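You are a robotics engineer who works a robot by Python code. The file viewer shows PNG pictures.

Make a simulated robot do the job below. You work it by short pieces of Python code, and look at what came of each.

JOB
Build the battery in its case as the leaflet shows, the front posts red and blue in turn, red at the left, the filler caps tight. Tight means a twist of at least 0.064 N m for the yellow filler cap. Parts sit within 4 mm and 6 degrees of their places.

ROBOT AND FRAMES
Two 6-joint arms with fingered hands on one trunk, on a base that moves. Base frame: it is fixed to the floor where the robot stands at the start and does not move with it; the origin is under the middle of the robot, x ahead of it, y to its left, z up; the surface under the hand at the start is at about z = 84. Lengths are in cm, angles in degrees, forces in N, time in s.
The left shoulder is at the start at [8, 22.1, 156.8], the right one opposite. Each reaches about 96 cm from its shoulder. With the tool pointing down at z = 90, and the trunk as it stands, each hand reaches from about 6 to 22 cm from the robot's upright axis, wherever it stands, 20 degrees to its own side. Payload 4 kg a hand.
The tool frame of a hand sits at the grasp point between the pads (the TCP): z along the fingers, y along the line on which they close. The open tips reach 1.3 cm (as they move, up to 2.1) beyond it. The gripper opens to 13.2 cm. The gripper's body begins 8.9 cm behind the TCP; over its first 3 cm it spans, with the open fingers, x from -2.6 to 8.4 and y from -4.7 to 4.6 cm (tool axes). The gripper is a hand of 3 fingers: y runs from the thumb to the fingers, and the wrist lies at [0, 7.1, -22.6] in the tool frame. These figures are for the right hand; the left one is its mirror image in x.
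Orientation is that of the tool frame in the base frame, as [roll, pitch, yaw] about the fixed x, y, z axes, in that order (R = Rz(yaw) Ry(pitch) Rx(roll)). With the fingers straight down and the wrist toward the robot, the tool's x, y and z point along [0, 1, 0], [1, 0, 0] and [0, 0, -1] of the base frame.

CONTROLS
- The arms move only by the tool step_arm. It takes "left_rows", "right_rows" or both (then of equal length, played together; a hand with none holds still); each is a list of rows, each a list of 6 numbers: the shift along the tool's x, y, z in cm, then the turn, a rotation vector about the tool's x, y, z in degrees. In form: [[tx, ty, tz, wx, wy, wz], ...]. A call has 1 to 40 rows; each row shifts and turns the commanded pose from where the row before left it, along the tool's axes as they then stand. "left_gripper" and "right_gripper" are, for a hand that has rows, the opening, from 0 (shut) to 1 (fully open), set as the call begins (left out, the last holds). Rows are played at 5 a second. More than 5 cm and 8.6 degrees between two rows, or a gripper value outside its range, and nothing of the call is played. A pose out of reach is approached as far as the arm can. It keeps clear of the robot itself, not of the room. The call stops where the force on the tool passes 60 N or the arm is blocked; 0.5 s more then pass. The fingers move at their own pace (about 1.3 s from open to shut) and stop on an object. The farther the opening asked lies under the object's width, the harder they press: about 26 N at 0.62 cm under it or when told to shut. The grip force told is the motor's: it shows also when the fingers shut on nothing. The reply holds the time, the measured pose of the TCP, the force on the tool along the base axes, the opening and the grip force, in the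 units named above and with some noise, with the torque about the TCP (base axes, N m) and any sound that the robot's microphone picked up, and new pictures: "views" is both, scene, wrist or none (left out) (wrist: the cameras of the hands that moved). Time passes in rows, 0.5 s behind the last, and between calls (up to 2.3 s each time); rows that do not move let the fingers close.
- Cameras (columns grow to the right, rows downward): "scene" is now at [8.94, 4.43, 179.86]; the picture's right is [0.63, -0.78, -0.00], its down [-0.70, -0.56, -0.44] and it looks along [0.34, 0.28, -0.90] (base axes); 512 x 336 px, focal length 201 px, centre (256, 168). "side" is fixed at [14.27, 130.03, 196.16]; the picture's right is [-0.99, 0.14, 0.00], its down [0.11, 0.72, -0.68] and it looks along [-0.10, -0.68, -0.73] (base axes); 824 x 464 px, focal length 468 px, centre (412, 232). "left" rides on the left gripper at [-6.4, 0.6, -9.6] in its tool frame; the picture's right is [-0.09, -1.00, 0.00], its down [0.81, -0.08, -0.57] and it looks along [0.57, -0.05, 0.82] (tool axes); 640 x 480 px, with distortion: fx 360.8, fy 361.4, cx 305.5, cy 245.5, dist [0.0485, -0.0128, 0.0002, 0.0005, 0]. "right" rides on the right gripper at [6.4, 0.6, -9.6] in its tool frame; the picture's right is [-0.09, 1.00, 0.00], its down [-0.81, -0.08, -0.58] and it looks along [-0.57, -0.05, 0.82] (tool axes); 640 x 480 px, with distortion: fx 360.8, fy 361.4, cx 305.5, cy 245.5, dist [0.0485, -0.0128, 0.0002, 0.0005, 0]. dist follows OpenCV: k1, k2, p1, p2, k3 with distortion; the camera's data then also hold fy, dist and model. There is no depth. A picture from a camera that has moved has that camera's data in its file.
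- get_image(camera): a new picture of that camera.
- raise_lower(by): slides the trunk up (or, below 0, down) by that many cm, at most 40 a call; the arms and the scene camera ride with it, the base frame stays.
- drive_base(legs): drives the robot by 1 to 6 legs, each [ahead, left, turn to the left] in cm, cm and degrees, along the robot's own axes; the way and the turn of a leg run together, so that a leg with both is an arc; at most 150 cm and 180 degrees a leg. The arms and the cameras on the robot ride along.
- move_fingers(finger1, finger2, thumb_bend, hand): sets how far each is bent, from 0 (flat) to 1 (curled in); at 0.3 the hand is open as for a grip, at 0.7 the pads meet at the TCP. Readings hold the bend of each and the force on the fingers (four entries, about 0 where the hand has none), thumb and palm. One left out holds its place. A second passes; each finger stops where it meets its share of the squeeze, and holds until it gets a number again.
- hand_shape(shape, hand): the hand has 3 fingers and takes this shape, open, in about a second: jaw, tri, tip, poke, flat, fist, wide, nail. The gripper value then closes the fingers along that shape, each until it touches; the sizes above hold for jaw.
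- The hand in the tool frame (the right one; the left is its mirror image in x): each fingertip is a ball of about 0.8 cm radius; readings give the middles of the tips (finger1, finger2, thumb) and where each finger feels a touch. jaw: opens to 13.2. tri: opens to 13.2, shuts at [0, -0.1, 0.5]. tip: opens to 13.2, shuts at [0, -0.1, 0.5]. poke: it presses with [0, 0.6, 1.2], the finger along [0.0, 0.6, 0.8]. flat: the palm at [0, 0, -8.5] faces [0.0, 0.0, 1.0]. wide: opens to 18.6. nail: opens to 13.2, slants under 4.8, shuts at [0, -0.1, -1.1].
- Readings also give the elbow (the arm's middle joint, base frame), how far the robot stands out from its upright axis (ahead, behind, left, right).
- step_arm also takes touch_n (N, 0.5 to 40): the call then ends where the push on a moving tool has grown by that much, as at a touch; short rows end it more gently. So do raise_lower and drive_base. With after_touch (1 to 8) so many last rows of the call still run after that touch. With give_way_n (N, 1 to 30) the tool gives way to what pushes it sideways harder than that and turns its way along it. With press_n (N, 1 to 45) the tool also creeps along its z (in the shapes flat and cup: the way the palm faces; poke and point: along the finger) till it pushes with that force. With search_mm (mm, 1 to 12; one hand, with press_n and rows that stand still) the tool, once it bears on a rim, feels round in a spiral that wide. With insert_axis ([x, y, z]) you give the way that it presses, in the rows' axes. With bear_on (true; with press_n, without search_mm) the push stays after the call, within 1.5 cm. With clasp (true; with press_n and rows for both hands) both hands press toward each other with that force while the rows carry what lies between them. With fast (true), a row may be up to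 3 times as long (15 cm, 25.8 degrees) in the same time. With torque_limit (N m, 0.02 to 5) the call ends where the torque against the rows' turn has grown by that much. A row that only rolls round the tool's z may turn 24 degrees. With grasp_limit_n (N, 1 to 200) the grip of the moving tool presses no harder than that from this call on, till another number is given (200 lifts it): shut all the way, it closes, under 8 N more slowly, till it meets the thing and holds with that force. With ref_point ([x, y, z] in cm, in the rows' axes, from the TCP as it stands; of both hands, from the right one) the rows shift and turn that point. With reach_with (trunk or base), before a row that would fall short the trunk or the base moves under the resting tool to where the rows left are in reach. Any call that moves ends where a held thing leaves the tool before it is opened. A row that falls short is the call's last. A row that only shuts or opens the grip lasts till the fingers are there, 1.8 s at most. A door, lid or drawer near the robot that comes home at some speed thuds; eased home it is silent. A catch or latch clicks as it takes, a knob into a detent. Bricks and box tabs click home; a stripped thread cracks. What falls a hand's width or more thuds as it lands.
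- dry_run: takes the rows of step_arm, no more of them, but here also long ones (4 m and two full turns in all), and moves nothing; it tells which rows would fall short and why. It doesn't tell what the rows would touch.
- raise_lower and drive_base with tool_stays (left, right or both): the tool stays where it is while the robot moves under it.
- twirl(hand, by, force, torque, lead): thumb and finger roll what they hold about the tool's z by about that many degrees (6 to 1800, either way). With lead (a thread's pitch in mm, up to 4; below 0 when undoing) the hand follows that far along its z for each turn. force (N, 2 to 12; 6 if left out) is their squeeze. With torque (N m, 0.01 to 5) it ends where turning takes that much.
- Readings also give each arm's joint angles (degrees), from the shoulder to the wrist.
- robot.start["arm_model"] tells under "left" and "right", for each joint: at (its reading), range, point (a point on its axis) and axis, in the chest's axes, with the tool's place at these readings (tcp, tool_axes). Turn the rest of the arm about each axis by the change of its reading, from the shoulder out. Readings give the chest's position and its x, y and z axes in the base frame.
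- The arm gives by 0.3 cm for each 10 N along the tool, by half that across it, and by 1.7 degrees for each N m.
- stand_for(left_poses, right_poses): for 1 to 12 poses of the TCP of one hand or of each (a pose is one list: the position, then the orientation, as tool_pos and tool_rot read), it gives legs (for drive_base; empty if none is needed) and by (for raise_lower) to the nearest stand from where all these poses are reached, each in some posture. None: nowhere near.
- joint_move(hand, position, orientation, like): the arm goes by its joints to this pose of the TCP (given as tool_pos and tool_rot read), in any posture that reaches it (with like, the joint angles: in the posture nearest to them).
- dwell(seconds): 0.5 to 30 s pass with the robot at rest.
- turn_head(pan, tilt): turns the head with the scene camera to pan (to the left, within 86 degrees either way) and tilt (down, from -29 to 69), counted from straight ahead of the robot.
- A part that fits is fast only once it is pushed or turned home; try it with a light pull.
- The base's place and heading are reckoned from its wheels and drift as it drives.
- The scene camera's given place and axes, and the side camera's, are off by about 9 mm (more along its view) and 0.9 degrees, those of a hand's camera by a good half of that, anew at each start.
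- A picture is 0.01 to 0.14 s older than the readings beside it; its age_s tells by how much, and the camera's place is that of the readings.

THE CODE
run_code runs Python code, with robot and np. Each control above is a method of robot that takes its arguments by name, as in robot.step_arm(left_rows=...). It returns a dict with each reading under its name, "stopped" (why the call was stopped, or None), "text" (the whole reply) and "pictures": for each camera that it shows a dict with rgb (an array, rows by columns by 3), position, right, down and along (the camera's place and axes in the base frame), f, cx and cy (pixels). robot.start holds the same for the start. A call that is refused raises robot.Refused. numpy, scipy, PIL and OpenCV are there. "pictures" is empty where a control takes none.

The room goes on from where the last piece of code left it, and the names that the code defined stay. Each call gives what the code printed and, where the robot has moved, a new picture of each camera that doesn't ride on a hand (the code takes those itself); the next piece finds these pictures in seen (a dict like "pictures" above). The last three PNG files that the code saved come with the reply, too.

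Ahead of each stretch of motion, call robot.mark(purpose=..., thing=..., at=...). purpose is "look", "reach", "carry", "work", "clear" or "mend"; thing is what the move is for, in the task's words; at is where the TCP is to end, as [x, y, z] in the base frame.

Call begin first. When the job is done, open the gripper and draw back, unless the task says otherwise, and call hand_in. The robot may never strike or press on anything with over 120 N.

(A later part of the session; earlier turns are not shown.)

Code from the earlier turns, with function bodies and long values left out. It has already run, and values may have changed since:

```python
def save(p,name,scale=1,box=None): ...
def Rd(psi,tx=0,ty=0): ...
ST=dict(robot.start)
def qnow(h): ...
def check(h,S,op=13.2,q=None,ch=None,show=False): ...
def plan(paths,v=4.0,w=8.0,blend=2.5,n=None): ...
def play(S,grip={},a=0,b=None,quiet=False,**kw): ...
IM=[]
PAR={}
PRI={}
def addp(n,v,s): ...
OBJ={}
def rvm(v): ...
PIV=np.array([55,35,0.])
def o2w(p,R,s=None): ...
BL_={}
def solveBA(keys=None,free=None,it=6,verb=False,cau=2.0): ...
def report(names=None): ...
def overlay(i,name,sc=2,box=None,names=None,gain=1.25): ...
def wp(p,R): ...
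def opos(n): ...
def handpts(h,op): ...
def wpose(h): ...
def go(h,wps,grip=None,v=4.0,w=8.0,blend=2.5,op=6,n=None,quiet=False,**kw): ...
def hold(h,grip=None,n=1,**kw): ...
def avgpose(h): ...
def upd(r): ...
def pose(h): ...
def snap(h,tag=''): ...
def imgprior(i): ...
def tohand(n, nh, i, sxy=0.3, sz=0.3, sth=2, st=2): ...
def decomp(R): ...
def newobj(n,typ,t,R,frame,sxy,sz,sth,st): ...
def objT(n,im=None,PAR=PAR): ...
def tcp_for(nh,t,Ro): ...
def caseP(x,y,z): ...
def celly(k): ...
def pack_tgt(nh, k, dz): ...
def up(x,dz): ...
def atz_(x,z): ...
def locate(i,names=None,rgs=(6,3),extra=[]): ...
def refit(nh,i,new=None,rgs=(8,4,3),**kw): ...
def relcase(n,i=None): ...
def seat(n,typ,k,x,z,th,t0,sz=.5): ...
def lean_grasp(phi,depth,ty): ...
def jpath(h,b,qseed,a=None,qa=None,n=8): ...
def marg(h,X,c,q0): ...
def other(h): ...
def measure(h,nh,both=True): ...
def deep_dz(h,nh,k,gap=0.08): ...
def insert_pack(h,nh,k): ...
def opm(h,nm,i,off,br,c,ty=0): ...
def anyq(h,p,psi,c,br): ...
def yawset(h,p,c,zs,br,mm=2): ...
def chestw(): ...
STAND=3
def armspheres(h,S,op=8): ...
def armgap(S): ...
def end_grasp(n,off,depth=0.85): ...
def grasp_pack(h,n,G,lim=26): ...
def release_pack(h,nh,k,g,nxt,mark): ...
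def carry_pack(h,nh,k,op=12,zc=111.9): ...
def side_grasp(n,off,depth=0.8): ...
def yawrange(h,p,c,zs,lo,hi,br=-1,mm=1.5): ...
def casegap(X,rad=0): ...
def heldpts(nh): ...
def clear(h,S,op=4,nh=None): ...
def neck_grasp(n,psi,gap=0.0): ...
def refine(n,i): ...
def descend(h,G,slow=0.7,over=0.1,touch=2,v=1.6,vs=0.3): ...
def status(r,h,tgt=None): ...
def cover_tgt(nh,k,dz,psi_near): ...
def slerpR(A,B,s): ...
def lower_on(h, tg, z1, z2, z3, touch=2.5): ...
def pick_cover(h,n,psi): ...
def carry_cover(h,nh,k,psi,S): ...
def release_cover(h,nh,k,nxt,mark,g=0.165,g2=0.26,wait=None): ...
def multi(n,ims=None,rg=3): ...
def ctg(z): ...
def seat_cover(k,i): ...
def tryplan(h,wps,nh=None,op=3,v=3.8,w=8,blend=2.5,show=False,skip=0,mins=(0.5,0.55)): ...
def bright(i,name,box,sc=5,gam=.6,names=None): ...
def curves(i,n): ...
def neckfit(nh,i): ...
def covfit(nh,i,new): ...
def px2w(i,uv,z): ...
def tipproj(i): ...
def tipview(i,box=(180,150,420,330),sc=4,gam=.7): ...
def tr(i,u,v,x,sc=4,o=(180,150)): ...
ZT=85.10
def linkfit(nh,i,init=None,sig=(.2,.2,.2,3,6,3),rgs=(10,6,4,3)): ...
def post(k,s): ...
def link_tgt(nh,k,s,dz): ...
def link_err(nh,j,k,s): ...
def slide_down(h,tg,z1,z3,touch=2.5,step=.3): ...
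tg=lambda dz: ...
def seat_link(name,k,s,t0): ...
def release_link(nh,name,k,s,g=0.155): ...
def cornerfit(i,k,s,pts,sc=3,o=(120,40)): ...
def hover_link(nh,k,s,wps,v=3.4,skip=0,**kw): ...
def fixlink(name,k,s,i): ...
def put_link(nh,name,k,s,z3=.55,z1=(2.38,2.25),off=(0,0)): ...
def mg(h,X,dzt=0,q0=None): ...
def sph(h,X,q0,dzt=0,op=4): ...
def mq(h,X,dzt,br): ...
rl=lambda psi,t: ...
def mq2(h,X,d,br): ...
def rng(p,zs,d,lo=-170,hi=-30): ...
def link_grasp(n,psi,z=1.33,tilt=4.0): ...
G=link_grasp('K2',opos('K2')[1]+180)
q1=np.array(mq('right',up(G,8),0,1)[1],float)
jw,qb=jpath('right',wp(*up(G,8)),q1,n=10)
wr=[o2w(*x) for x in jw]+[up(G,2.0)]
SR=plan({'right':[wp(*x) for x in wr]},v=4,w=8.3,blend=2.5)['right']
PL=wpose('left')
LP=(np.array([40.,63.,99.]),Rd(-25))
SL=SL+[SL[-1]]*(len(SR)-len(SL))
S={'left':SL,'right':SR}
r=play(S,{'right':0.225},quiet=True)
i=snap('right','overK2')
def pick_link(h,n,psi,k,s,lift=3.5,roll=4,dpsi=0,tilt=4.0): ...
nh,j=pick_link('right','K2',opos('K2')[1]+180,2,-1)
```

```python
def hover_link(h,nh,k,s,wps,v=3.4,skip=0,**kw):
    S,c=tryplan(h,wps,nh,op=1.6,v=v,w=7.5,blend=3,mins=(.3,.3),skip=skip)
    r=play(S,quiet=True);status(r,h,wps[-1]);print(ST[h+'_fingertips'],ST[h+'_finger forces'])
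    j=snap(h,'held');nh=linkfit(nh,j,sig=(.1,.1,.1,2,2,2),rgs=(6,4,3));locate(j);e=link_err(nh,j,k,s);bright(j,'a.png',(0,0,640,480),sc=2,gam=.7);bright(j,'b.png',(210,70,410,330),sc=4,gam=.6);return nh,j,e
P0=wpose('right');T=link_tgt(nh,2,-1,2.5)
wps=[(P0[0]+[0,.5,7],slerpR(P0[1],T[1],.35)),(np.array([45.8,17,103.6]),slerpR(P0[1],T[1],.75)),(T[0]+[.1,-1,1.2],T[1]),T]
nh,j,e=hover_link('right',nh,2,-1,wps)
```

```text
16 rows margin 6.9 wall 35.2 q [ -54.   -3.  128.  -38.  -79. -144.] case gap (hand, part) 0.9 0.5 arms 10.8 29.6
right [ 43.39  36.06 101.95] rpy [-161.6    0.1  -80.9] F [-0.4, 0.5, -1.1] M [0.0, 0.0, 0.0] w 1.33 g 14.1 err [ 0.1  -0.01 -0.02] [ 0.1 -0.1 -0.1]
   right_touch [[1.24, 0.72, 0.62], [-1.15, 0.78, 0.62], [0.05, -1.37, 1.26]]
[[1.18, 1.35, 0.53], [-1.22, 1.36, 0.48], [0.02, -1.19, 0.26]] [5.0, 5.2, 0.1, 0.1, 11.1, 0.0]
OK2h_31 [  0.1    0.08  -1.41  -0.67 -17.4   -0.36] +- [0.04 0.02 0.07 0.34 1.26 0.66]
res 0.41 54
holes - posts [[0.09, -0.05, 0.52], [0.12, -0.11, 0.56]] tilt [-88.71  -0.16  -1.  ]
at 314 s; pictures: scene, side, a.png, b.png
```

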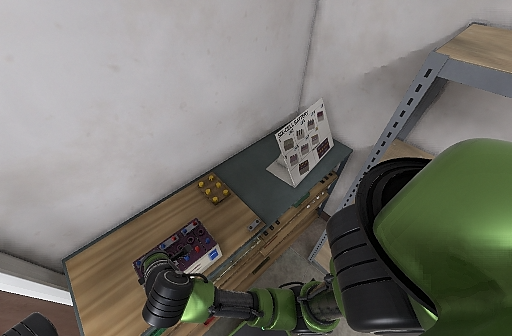

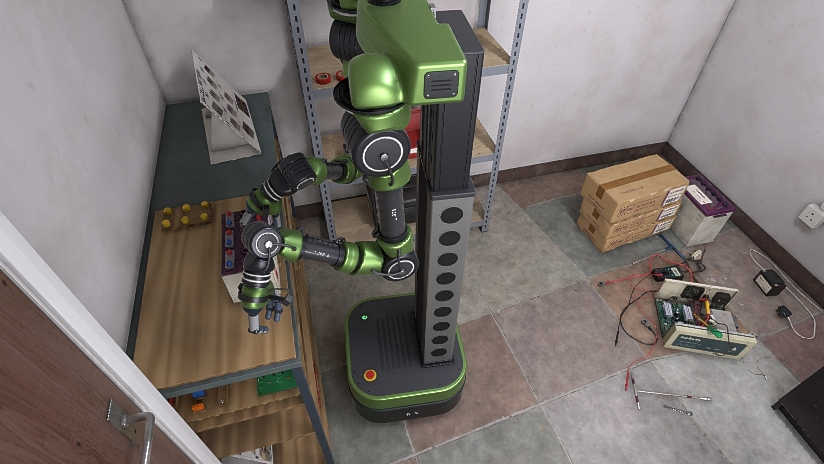

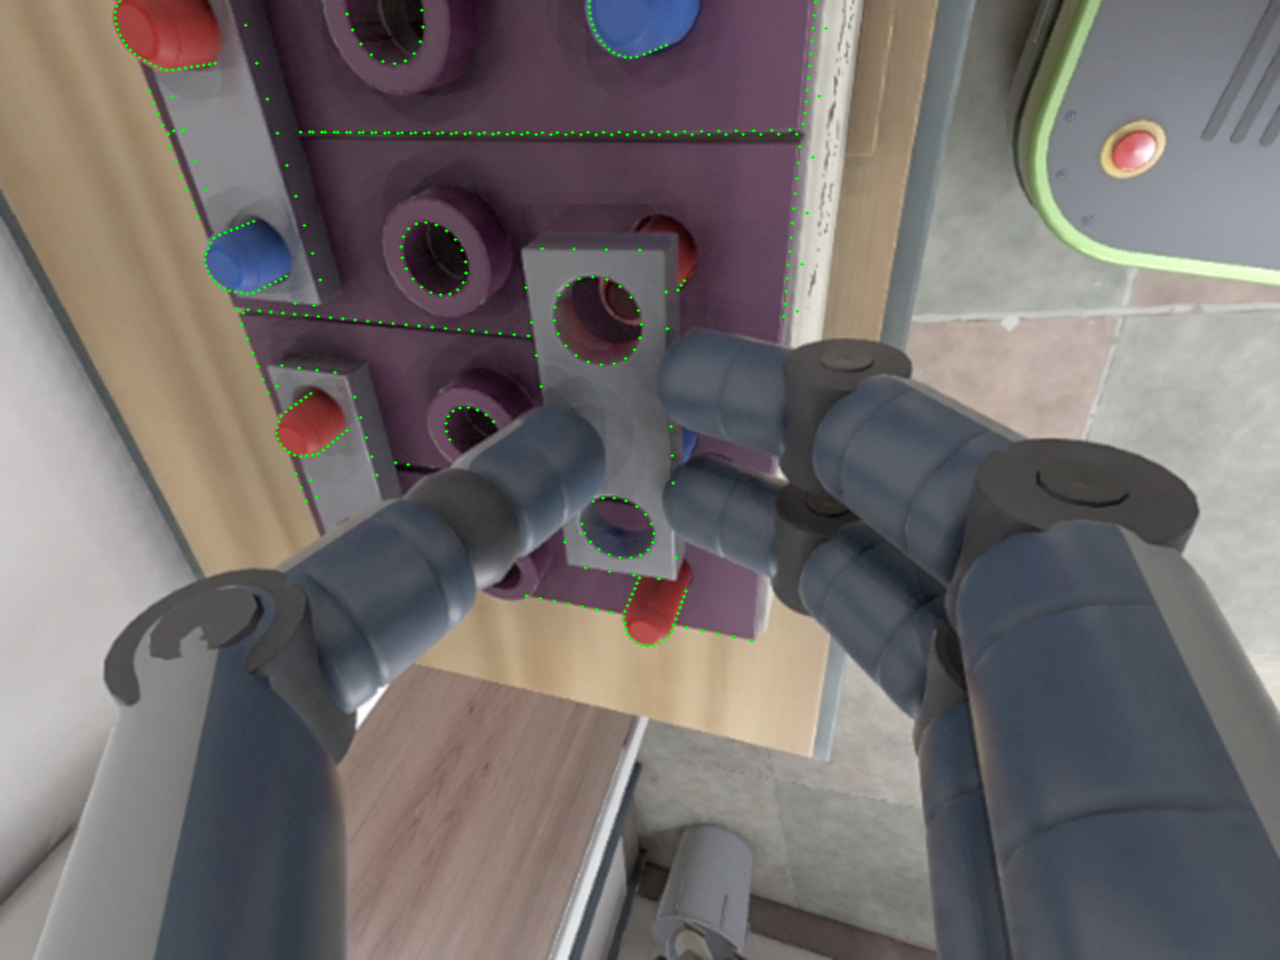

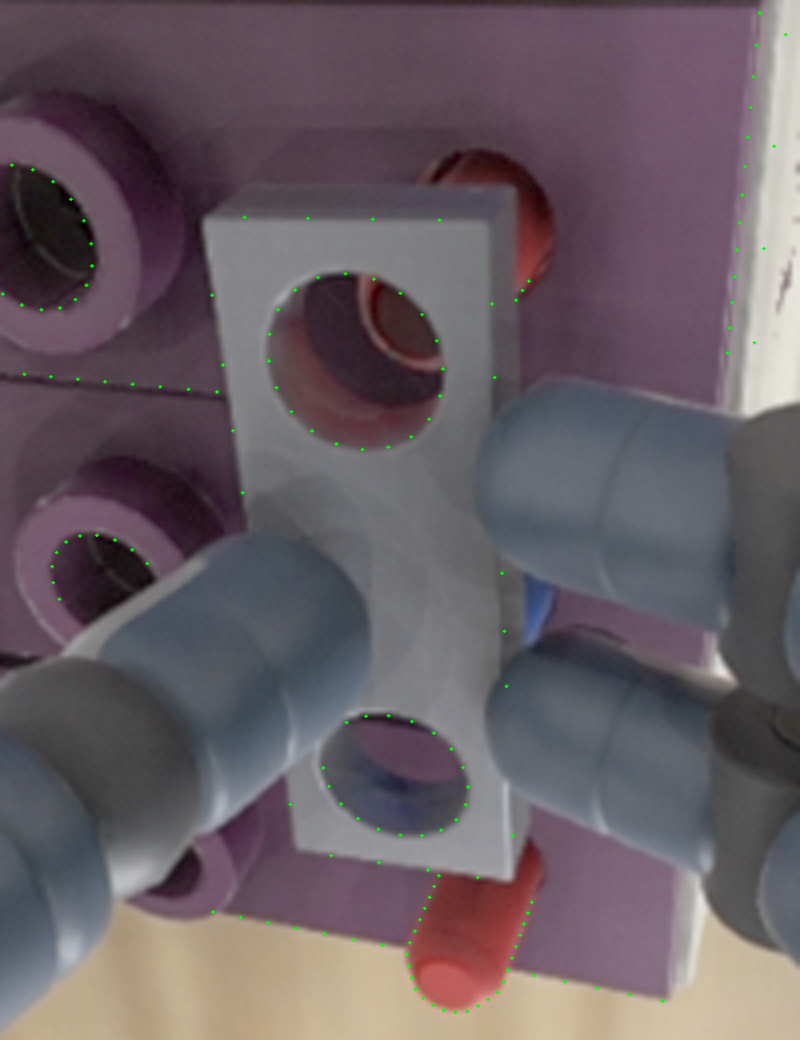

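```python
def release_link(h,nh,name,k,s,g=0.155,top=2.9):
    robot.mark(purpose='clear',thing='link on %s posts %d-%d'%('back' if s>0 else 'front',k,k+1),at=list(np.round(pose(h)[0]+[0,0,top],1)))
    P=wpose(h);S={h:[wp(*up(P,z)) for z in (.2,.35,.6,1.3,2.1,top)]}
    r=play(S,{h:g},quiet=True);status(r,h);OBJ[nh]['t1']=len(IM);seat_link(name,k,s,len(IM))
    i=snap(h,'seated');locate(i,[n for n in OBJ if n!=name]);refit(name,i,rgs=(4,3));print(name,*relcase(name));return i
def put_link(h,nh,name,k,s,z3=.3,z1=(2.38,2.25),off=(0,0)):
    d=caseP(off[0],off[1],0)-caseP(0,0,0)
    def tg(dz):
        p,R=link_tgt(nh,k,s,dz);return p+d,R
    zs=list(z1)+list(np.linspace(2.0,z3,7))
    r=play({h:[wp(*tg(z)) for z in zs]},quiet=True,touch_n=2.5);status(r,h,tg(z3));err=wpose(h)[0][2]-tg(z3)[0][2];print(err,ST[h+'_finger forces'])
    if err>.6 or ST[h+'_width']<.9: raise Exception('link not down')
    return release_link(h,nh,name,k,s,top=3.2)
i=put_link('right',nh,'L23',2,-1);bright(i,'a.png',(160,40,480,330),sc=3,gam=.8)
```

```text
right [43.39 36.05 99.64] rpy [-162.8    0.3  -81.4] F [0.1, 0.6, -1.0] M [-0.01, -0.03, -0.02] w 1.34 g 13.8 err [ 0.07 -0.03 -0.15] [-0.   0.2 -0.2]
   right_touch [[1.22, 0.79, 0.74], [-1.12, 0.78, 0.52], [0.01, -1.24, 1.23]]
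-0.15347905316028232 [6.0, 5.8, 0.0, 0.0, 12.2, 0.1]
right [ 43.48  36.09 102.9 ] rpy [-162.7    0.4  -81.4] F [-0.4, -0.6, -0.1] M [-0.01, 0.02, 0.01] w 2.09 g 0.1
Traceback (most recent call last):
  File "code123", line 13, in put_link
    return release_link(h,nh,name,k,s,top=3.2)
  File "code123", line 5, in release_link
    i=snap(h,'seated');locate(i,[n for n in OBJ if n!=name]);refit(name,i,rgs=(4,3));print(name,*relcase(name));return i
                                                             ~~~~~^^^^^^^^^^^^^^^^^^
  File "code26", line 13, in refit
    for rg in rgs: eobs(i,nh,rg);solveBA([('e',i,nh)],['O'+nh],it=3)
                                 ~~~~~~~^^^^^^^^^^^^^^^^^^^^^^^^^^^^
  File "code17", line 48, in solveBA
    names=sorted({d for k in keys for d in deps(BL_[k])}); off={};N=0
                                                ~~~^^^
KeyError: ('e', 106, 'L23')
at 318 s; pictures: scene, side
```

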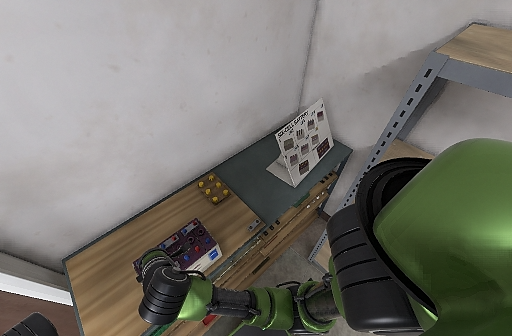

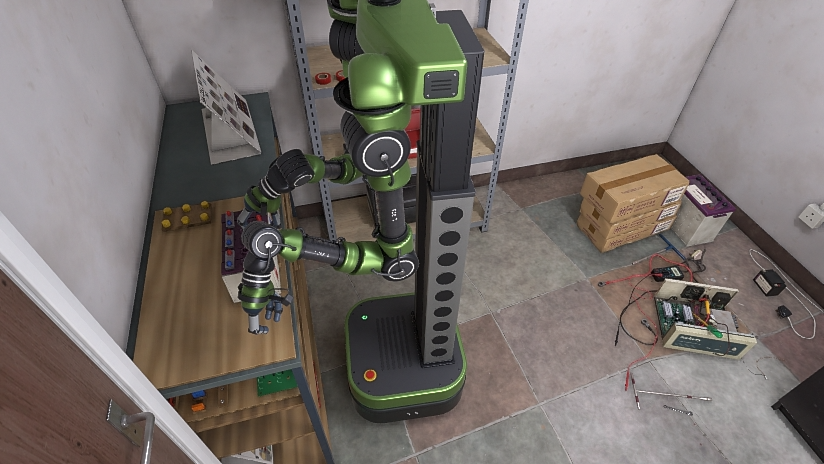

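```python
i=106;fixlink('L23',2,-1,i);bright(i,'a.png',(160,40,480,330),sc=3,gam=.8)
print(STAND,PAR['S3'],PRI['S3'],PIV,[ (k,np.round(PAR[k],2)) for k in PAR if k[0]=='S'])
print(ST['stands out'],ST['robot x, y, heading'])
```

```text
3 [ 0.28  0.11 -0.1 ] (array([ 0.24,  0.1 , -0.06]), array([1., 1., 1.])) [55. 35.  0.] [('S0', array([0., 0., 0.])), ('S1', array([ 0.21,  0.08, -0.  ])), ('S2', array([ 0.24,  0.1 , -0.06])), ('S3', array([ 0.28,  0.11, -0.1 ]))]
[45.8, 29.0, 39.1, 32.0] [2.57, 29.8, 0.6]
at 318 s; pictures: a.png
```

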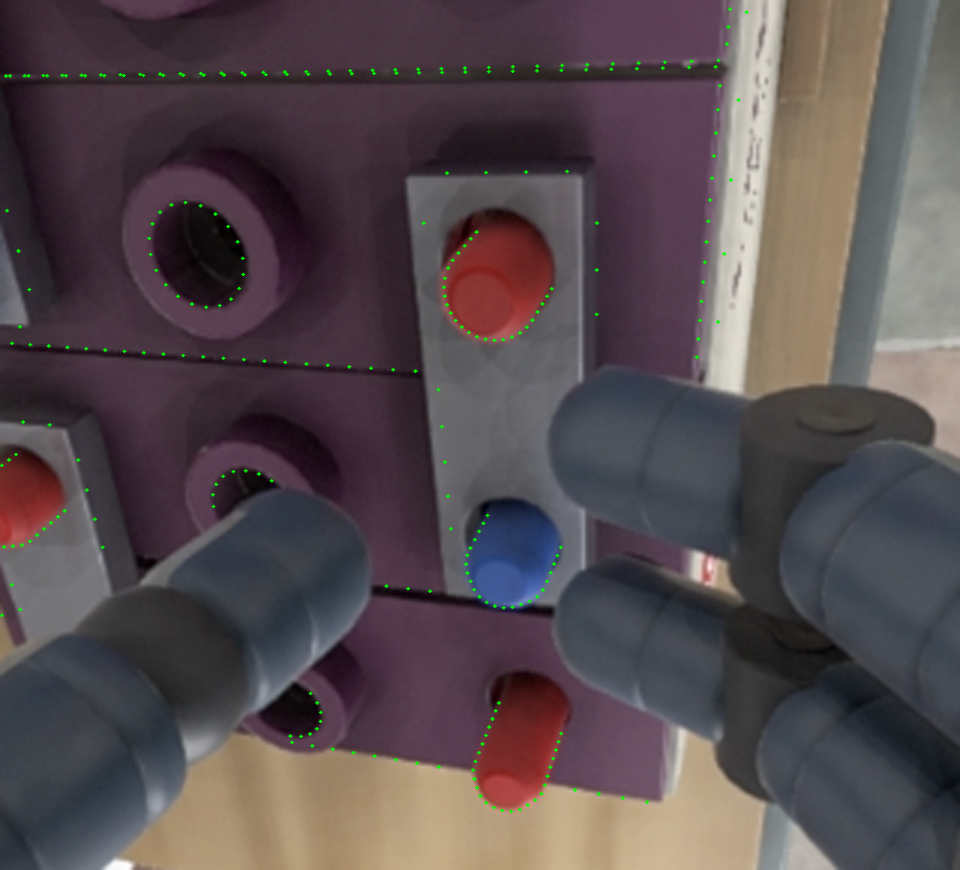

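```python
cornerfit(i,2,-1,[((3.1,1.1,0),(406,178)),((3.1,-1.1,0),(582,176)),((-3.1,1.1,0),(447,593)),((3.1,-1.1,-.81),(596,158))],o=(160,40))
G=link_grasp('K1',opos('K1')[1]-180)
robot.mark(purpose='reach',thing='link for front posts 4-5',at=list(np.round(wp(*G)[0],1)))
r=upd(robot.drive_base(legs=[[2.3,-20,0]],tool_stays='left'));print(r['stopped'],ST['robot x, y, heading'])
STAND=4;addp('S4',PAR['S3'].copy(),[1,1,1])
status(r,'right');status(r,'left');print(qnow('right'),qnow('left'),chestw())
i=snap('right','stand4');overlay(i,'a.png',2)
```

```text
[ -4.07   4.04  13.65 -88.91] [ 0.1  0.1  0.2 -0.2 -0.   0.3 -0.1 -0.1  1.   0.4]
None [4.8, 9.72, 0.6]
right [ 45.78  16.14 102.95] rpy [-162.8    0.3  -81.6] F [0.0, 0.6, 0.1] M [0.0, -0.01, -0.02] w 2.09 g 0.0
left [40.03 63.31 98.91] rpy [180.   -0.  -25.4] F [-0.6, 0.7, -0.9] M [0.0, -0.04, 0.02] w 1.91 g 0.0
[ -53.3   -1.7  128.6  -37.   -81.2 -144.7] [  45.7    0.5  124.5  -11.8  -86.5 -164.7] [  5.09  10.14 142.4 ]
at 323 s; pictures: scene, side, a.png
```

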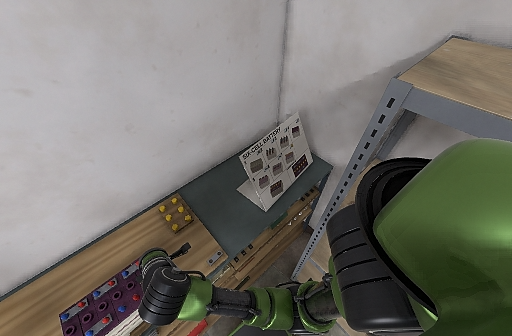

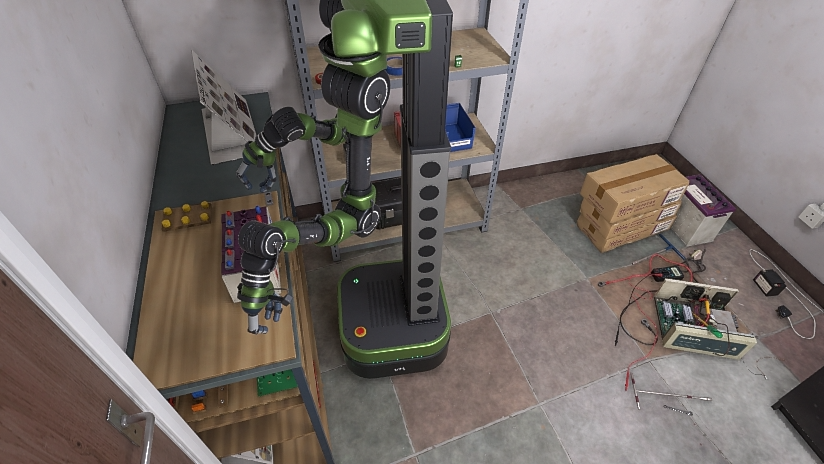

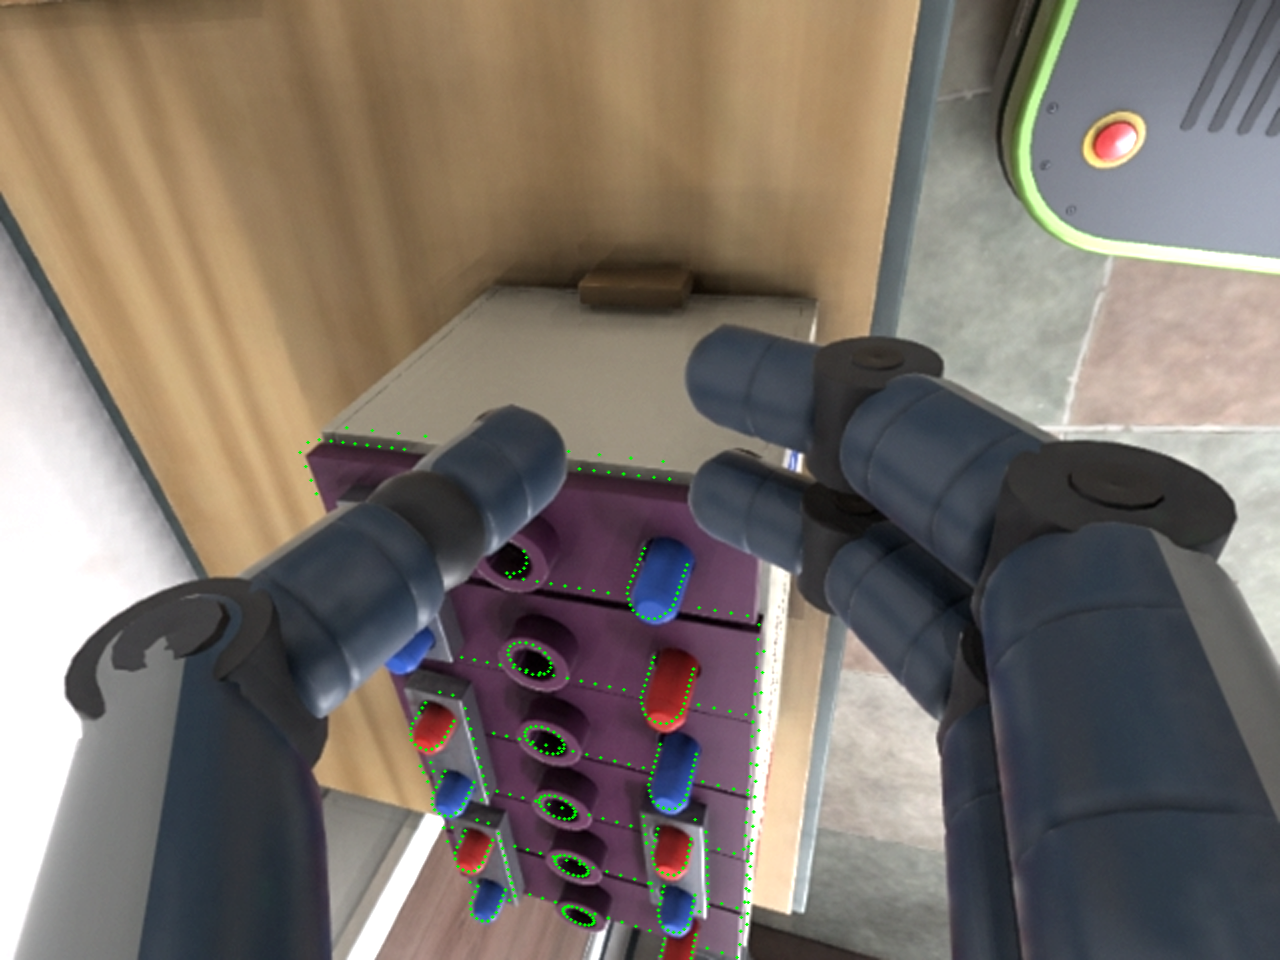

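```python
PRI['S4'][1][:]=[.4,.4,.3]
locate(i,rgs=(8,5,3),extra=['S4']);report(['S4','I%d'%i])
G=link_grasp('K1',opos('K1')[1]-180);P0=wpose('right')
wps=[(np.array([46.4,6,99.5]),slerpR(P0[1],G[1],.6)),(G[0]+[0,.2,6],G[1]),up(G,2.0)]
S,c=tryplan('right',wps,op=3,v=3.8,blend=3.5,show=True)
r=play(S,{'right':0.225},quiet=True);status(r,'right',wps[-1])
i=snap('right','overK1');locate(i,rgs=(8,5,3));refine('K1',i);print(wpose('right')[0],opos('K1'));overlay(i,'a.png',2)
```

```text
S4 [0.37 0.   0.08] +- [0.08 0.08 0.09]
I107 [ 0.   -0.   -0.04  0.07 -0.05  0.01] +- [0.08 0.08 0.03 0.05 0.07 0.08]
[ 45.6  14.7 102.5] [-164.    0.  -81.] [ -51.   -3.  130.  -34.  -81. -147.] [ 17.3   2.7 100.5  35.2]
[ 45.7  12.  101.5] [-166.    0.  -81.] [ -46.   -5.  131.  -30.  -80. -150.] [15.6  4.4 99.7 35.2]
[ 45.9   8.6 100.4] [-169.    0.  -81.] [ -40.   -8.  133.  -24.  -79. -154.] [14.1  6.1 98.6 35.3]
[46.   5.7 98.4] [-171.    0.  -80.] [ -34.  -10.  132.  -19.  -77. -158.] [13.7  5.8 96.7 35.3]
[46.   3.9 95.3] [-174.    0.  -80.] [ -31.  -12.  129.  -15.  -73. -161.] [11.3  3.9 93.7 35.2]
[46.1  2.7 92. ] [-176.    0.  -79.] [ -28.  -14.  125.  -13.  -69. -162.] [ 9.6  4.3 90.5 35.2]
[46.1  2.4 89.5] [-176.    0.  -79.] [ -27.  -15.  122.  -13.  -65. -162.] [ 9.9  4.  88.  35.2]
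[46.1  2.3 88.4] [-176.    0.  -79.] [ -27.  -15.  120.  -13.  -63. -162.] [10.3  1.8 87.  35.2]
8 rows margin 9.6 wall 35.2 q [ -27.  -15.  120.  -13.  -63. -162.] case gap (hand, part) 3.2 None arms 20.4 20.1
right [46.76  2.19 88.22] rpy [-176.1    0.   -79.4] F [0.6, 0.5, -0.3] M [0.0, -0.01, -0.01] w 3.06 g 0.1 err [ 0.27 -0.1  -0.21] [-0.   0.1 -0.1]
OK1 [ 46.56   2.3    0.   100.79  -0.    -0.  ] +- [0.   0.01 0.   0.14 0.01 0.01]
I108 [-0.32  0.06  0.04  0.01  0.01 -0.  ] +- [0.01 0.02 0.05 0.08 0.08 0.08]
[46.44  2.25 88.26] (array([46.56,  2.3 , 85.22]), np.float64(100.78988815201718))
at 325 s; pictures: scene, side, a.png
```

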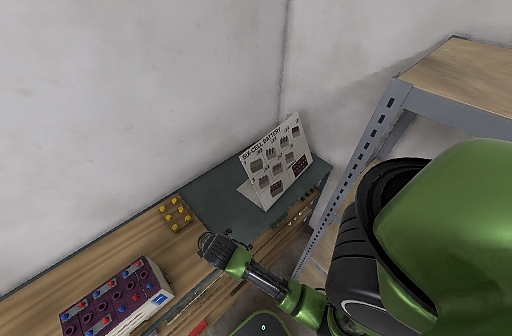

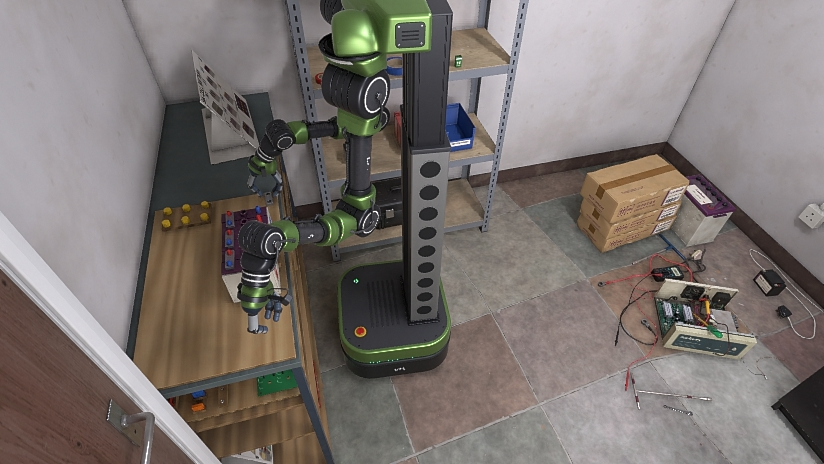

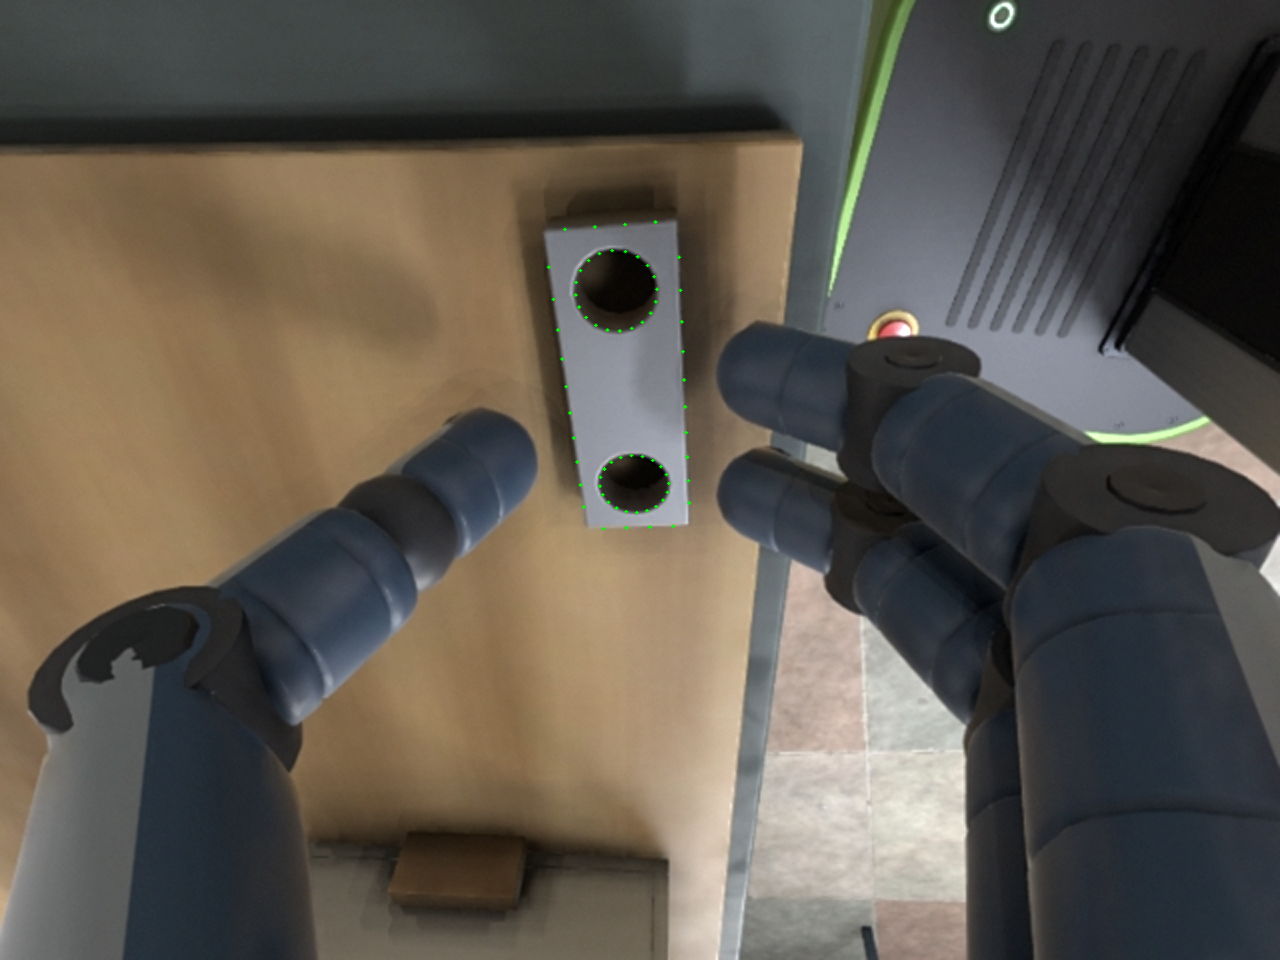

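```python
solveBA([k for k in BL_ if BL_[k][0] in(107,108)],['S4','I107','I108'],it=3);report(['S4','I107','I108'])
for uv in [(398,100),(385,200),(378,290)]:
    t,R=objT('K1');print(np.round(R.T@(px2w(i,uv,ZT)-t),2))
nh,j=pick_link('right','K1',opos('K1')[1]-180,4,-1,roll=16.5)
```

```text
S4 [0.23 0.02 0.02] +- [0.07 0.06 0.08]
I107 [ 0.15 -0.03 -0.04  0.07 -0.07  0.05] +- [0.06 0.06 0.03 0.05 0.07 0.07]
I108 [-0.15  0.03  0.04  0.    0.01 -0.  ] +- [0.06 0.06 0.05 0.08 0.08 0.08]
[-3.02  3.08 -0.12]
[ 0.69  2.78 -0.12]
[ 5.42  2.59 -0.12]
{'margin': np.float64(10.9), 'dq': np.float64(5.7), 'zmin': np.float64(85.1), 'wall': np.float64(35.2), 'q': array([ -31.,  -22.,  124.,  -22.,  -50., -154.])}
right [46.47  2.35 86.83] rpy [-176.2   -0.1  -78.9] F [0.0, 0.0, 1.0] M [0.03, 0.0, 0.01] w 3.06 g 0.1 err [-0.04  0.06  0.26] [-0.1  0.2  0.3]
right [46.6   2.31 86.52] rpy [-175.8    0.1  -79. ] F [-0.6, -0.4, 8.3] M [0.01, -0.01, 0.01] w 1.88 g 3.2
   right_mean force [-1.26, -0.7, 7.14]
   right_touch [[1.19, 1.01, 0.67], [-1.11, 1.1, 0.87], [-0.03, -1.15, 0.77]]
[[1.2, 1.57, 0.57], [-1.15, 1.61, 0.55], [0.03, -1.7, 0.29]] [2.2, 3.5, 0.0, 0.1, 6.0, 0.0]
right [46.6   2.31 86.51] rpy [-175.8    0.   -79. ] F [-1.8, -0.8, 7.9] M [-0.02, -0.05, -0.01] w 1.91 g 5.3
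   right_mean force [-1.78, -0.76, 7.68]
   right_touch [[1.24, 0.99, 0.59], [-1.1, 0.96, 0.6], [0.02, -1.15, 0.75]]
[[1.2, 1.57, 0.57], [-1.15, 1.61, 0.55], [0.03, -1.7, 0.29]] [3.2, 3.2, 0.0, 0.0, 7.2, 0.0]
Traceback (most recent call last):
  File "code127", line 4, in <module>
    nh,j=pick_link('right','K1',opos('K1')[1]-180,4,-1,roll=16.5)
         ~~~~~~~~~^^^^^^^^^^^^^^^^^^^^^^^^^^^^^^^^^^^^^^^^^^^^^^^
  File "code121", line 8, in pick_link
    if ST[h+'_grip_force']<9: raise Exception('grip not closed')
                              ^^^^^^^^^^^^^^^^^^^^^^^^^^^^^^^^^^
Exception: grip not closed
at 329 s; pictures: scene, side
```

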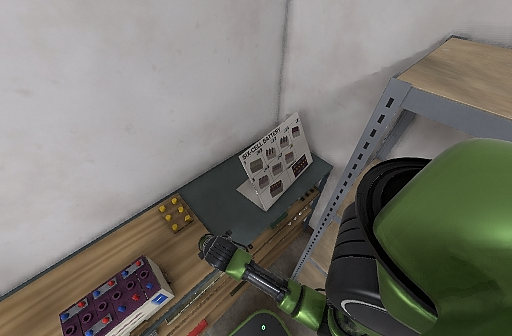

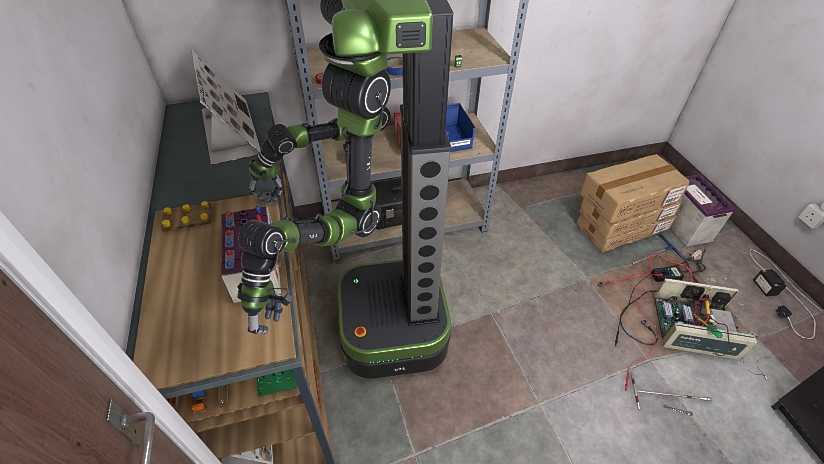

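```python
h='right'
r=hold(h,0.0,4,press_n=8,grasp_limit_n=15);print(ST[h+'_fingertips'],ST[h+'_finger forces'])
j=snap(h,'heldK1');locate(j,['K1'],rgs=(10,6,3));print(wpose(h)[0]);save(tipview(j,box=(190,150,430,330)),'a.png')
```

```text
right [46.6   2.32 86.51] rpy [-175.8    0.   -79. ] F [-2.1, -1.3, 7.6] M [-0.03, -0.05, 0.0] w 1.91 g 4.8
   right_mean force [-1.57, -0.7, 7.52]
   right_touch [[1.15, 0.95, 0.63], [-1.12, 1.04, 0.6], [-0.04, -1.2, 0.69]]
[[1.2, 1.57, 0.57], [-1.15, 1.61, 0.55], [0.03, -1.7, 0.29]] [3.3, 3.2, 0.0, 0.0, 7.4, 0.1]
[46.42  2.31 86.51]
at 330 s; pictures: scene, side, a.png
```

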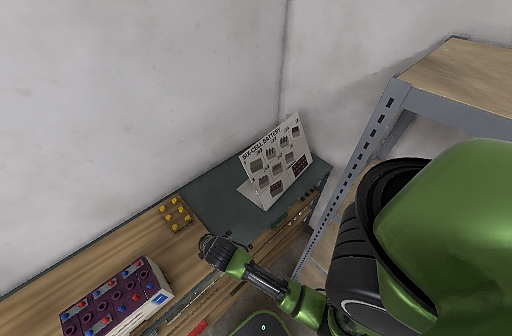

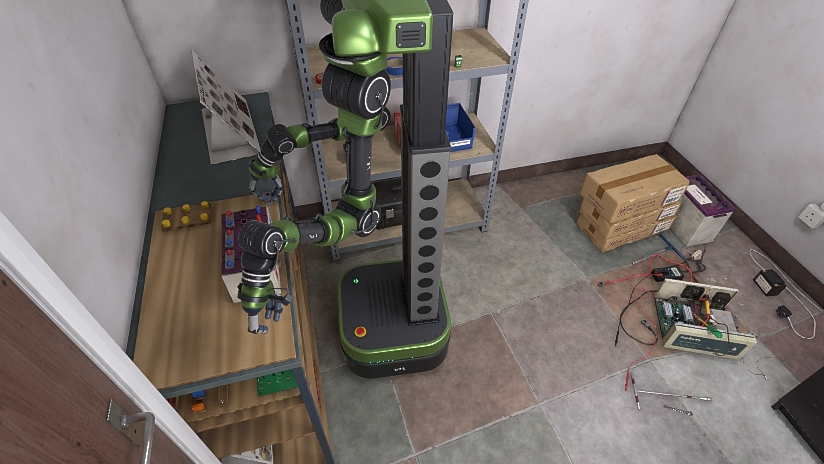

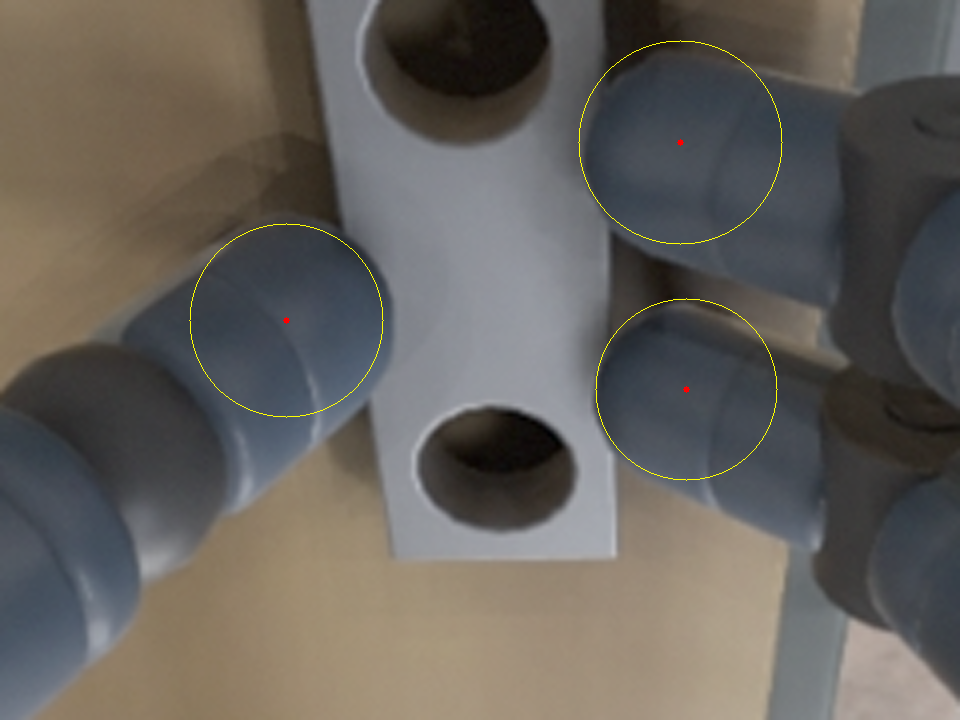

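```python
robot.mark(purpose='mend',thing='link for front posts 4-5',at=list(np.round(pose(h)[0],1)))
r=hold(h,0.185,3,press_n=5);print(ST[h+'_fingertips'],ST[h+'_finger forces'])
r=hold(h,0.0,6,press_n=6,grasp_limit_n=14);print(ST[h+'_fingertips'],ST[h+'_finger forces'])
j=snap(h,'heldK1');locate(j,['K1'],rgs=(10,6,3));print(wpose(h)[0]);save(tipview(j,box=(190,150,430,330)),'a.png')
```

```text
right [46.57  2.33 86.46] rpy [-176.1    0.   -78.9] F [2.1, 0.2, 3.3] M [0.01, 0.07, -0.01] w 2.44 g 0.1
   right_mean force [1.49, -0.8, 3.83]
   right_touch [[1.28, 1.59, 1.32], [-1.18, 1.68, 1.36], None]
[[1.19, 1.77, 0.47], [-1.16, 1.89, 0.45], [0.04, -1.96, 0.24]] [1.8, 1.7, 0.0, 0.0, 0.1, 0.0]
right [46.42  2.41 86.73] rpy [-175.7    0.   -78.9] F [-3.2, -0.6, 8.1] M [-0.01, -0.07, -0.02] w 1.47 g 14.1
   right_mean force [-3.09, -0.7, 7.53]
   right_touch [[1.18, 0.63, 0.57], [-1.06, 0.73, 0.57], [0.02, -1.28, 1.12]]
[[1.22, 1.28, 0.53], [-1.22, 1.25, 0.52], [-0.05, -1.43, 0.23]] [6.5, 6.7, 0.1, 0.0, 17.3, 0.0]
[46.16  2.27 86.6 ]
at 334 s; pictures: scene, side, a.png
```

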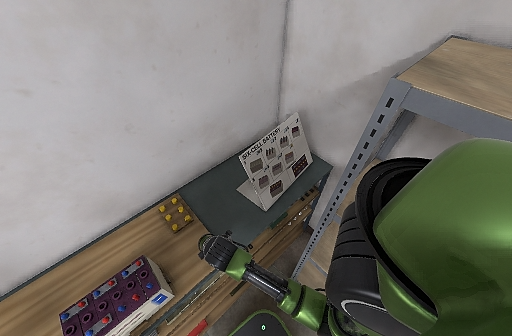

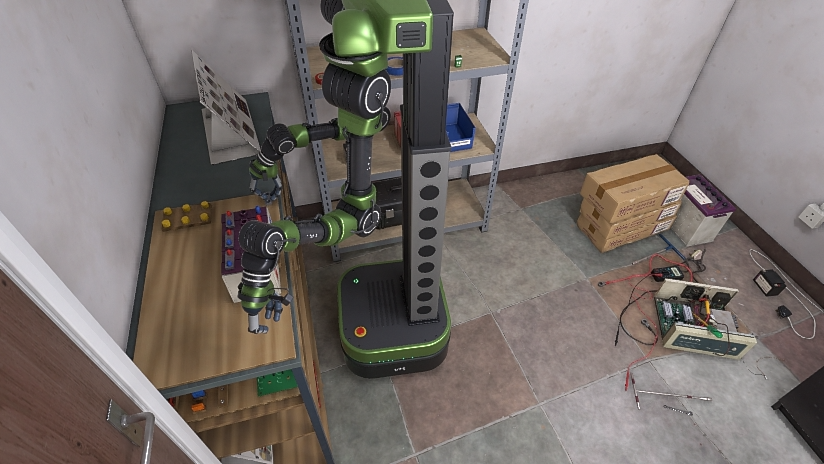

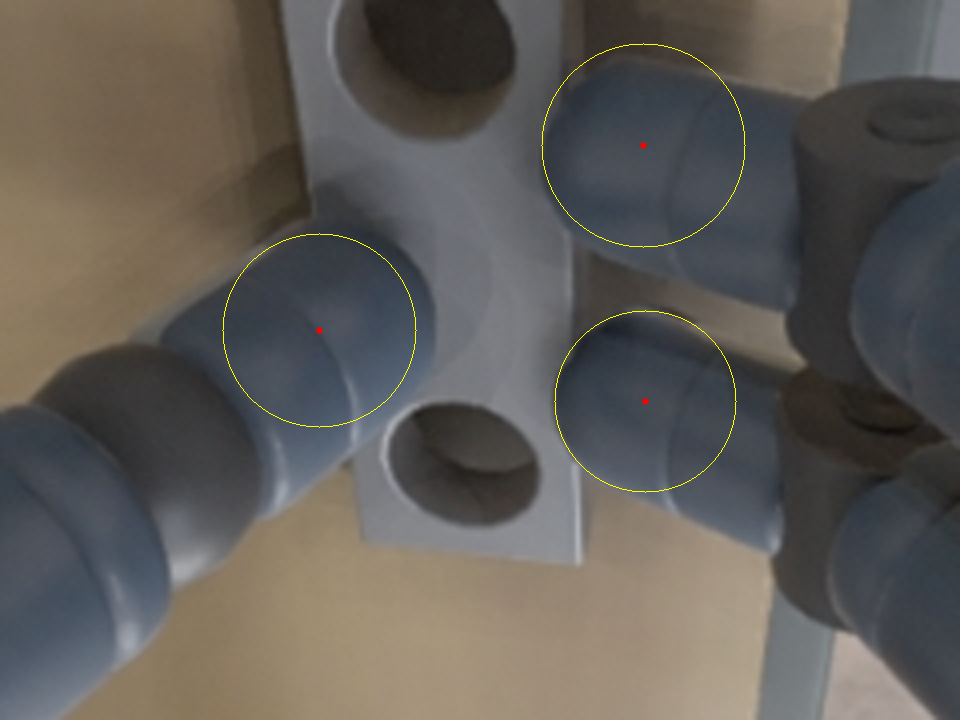

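```python
for m in (109,110): BL_.pop(('e',m,'K1'),None)
OBJ['K1']['t1']=109;nh='K1h';psi=-79.2
newobj(nh,'link',np.array([0,.15,-1.35]),rvm(np.array([-16.5,0,0.])),'tool',.2,.2,3,4);OBJ[nh].update(t0=len(IM),h=h,ref=len(IM))
robot.mark(purpose='carry',thing='link for front posts 4-5',at=list(np.round(wp(*link_tgt(nh,4,-1,.2))[0],1)))
P=wpose(h);R2=rl(psi,16.5)
r=play({h:[wp(P[0]+[x,0,z],slerpR(P[1],R2,a)) for x,z,a in ((0,.3,0),(0,.8,0),(.1,1.5,.15),(.3,2.5,.55),(.6,3.5,1))]},quiet=True);status(r,h);print(ST[h+'_fingertips'],ST[h+'_finger forces'])
j=snap(h,'liftK1');nh=linkfit(nh,j,sig=(.3,.2,.2,3,6,3));overlay(j,'a.png',3,(160,60,460,320),names=[nh])
```

```text
right [47.07  2.32 89.96] rpy [-163.7   -0.1  -79.3] F [0.4, 0.2, -0.4] M [-0.01, 0.03, -0.01] w 1.34 g 13.8
   right_touch [[1.22, 0.5, 0.57], [-1.13, 0.54, 0.56], [-0.03, -1.44, 1.28]]
[[1.19, 1.17, 0.35], [-1.15, 1.0, 0.43], [0.0, -1.46, 0.29]] [5.5, 5.6, 0.0, 0.0, 13.0, 0.0]
OK1h_32 [  0.07   0.34  -1.38  -0.9  -18.07  -0.12] +- [0.06 0.02 0.1  0.39 1.63 0.91]
res 0.5 57
at 335 s; pictures: scene, side, a.png
```

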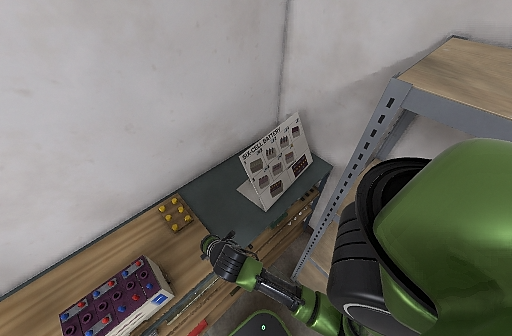

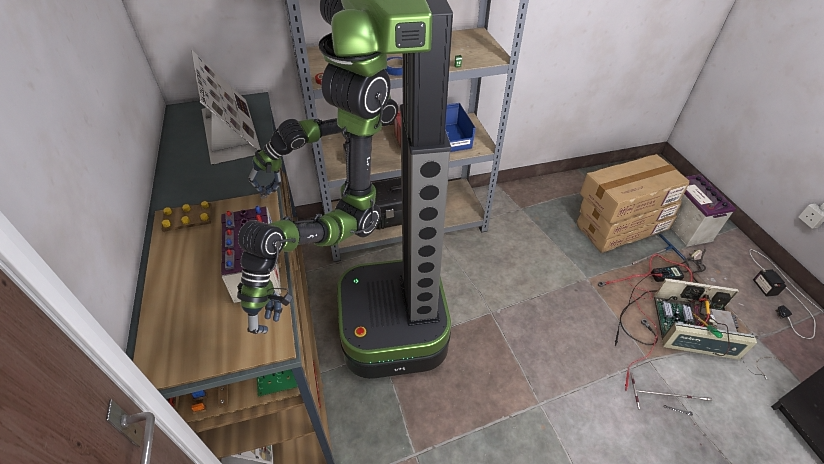

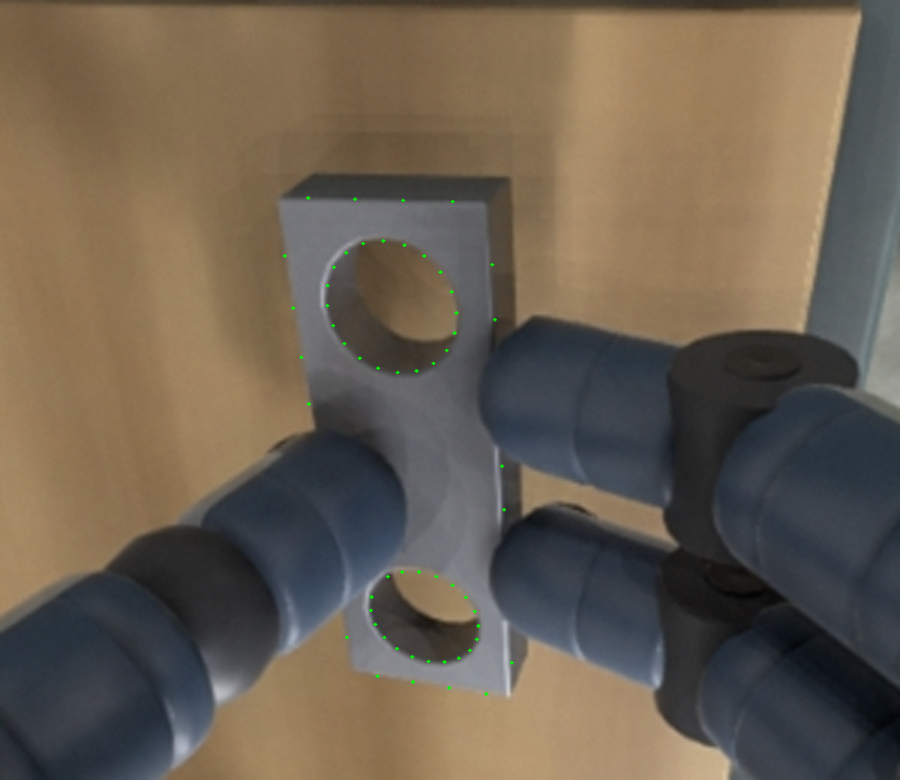

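```python
P0=wpose('right');T=link_tgt(nh,4,-1,2.5)
wps=[(P0[0]+[0,4.5,7],slerpR(P0[1],T[1],.35)),(np.array([46,15.5,103.4]),slerpR(P0[1],T[1],.75)),(T[0]+[.1,-1,1.2],T[1]),T]
nh,j,e=hover_link('right',nh,4,-1,wps)
```

```text
12 rows margin 16.2 wall 35.2 q [ -65.   11.  111.  -46.  -84. -134.] case gap (hand, part) 1.1 0.5 arms 8.2 21.3
right [ 44.08  28.26 101.89] rpy [-162.     0.4  -81.6] F [0.4, -0.1, -0.5] M [-0.01, 0.02, -0.01] w 1.23 g 14.2 err [0.04 0.12 0.01] [ 0.2  0.2 -0.1]
   right_touch [[1.21, 0.52, 0.71], [-1.09, 0.58, 0.71], [0.04, -1.47, 1.29]]
[[1.17, 1.24, 0.48], [-1.25, 1.12, 0.49], [-0.04, -1.46, 0.28]] [5.3, 5.2, 0.0, 0.0, 11.8, 0.1]
OK1h_33 [  0.1    0.27  -1.4   -0.87 -16.93  -0.54] +- [0.04 0.02 0.07 0.34 1.26 0.66]
res 0.39 58
holes - posts [[0.08, -0.09, 0.44], [0.07, 0.01, 0.45]] tilt [-89.77  -0.07  -1.06]
at 338 s; pictures: scene, side, a.png, b.png
```

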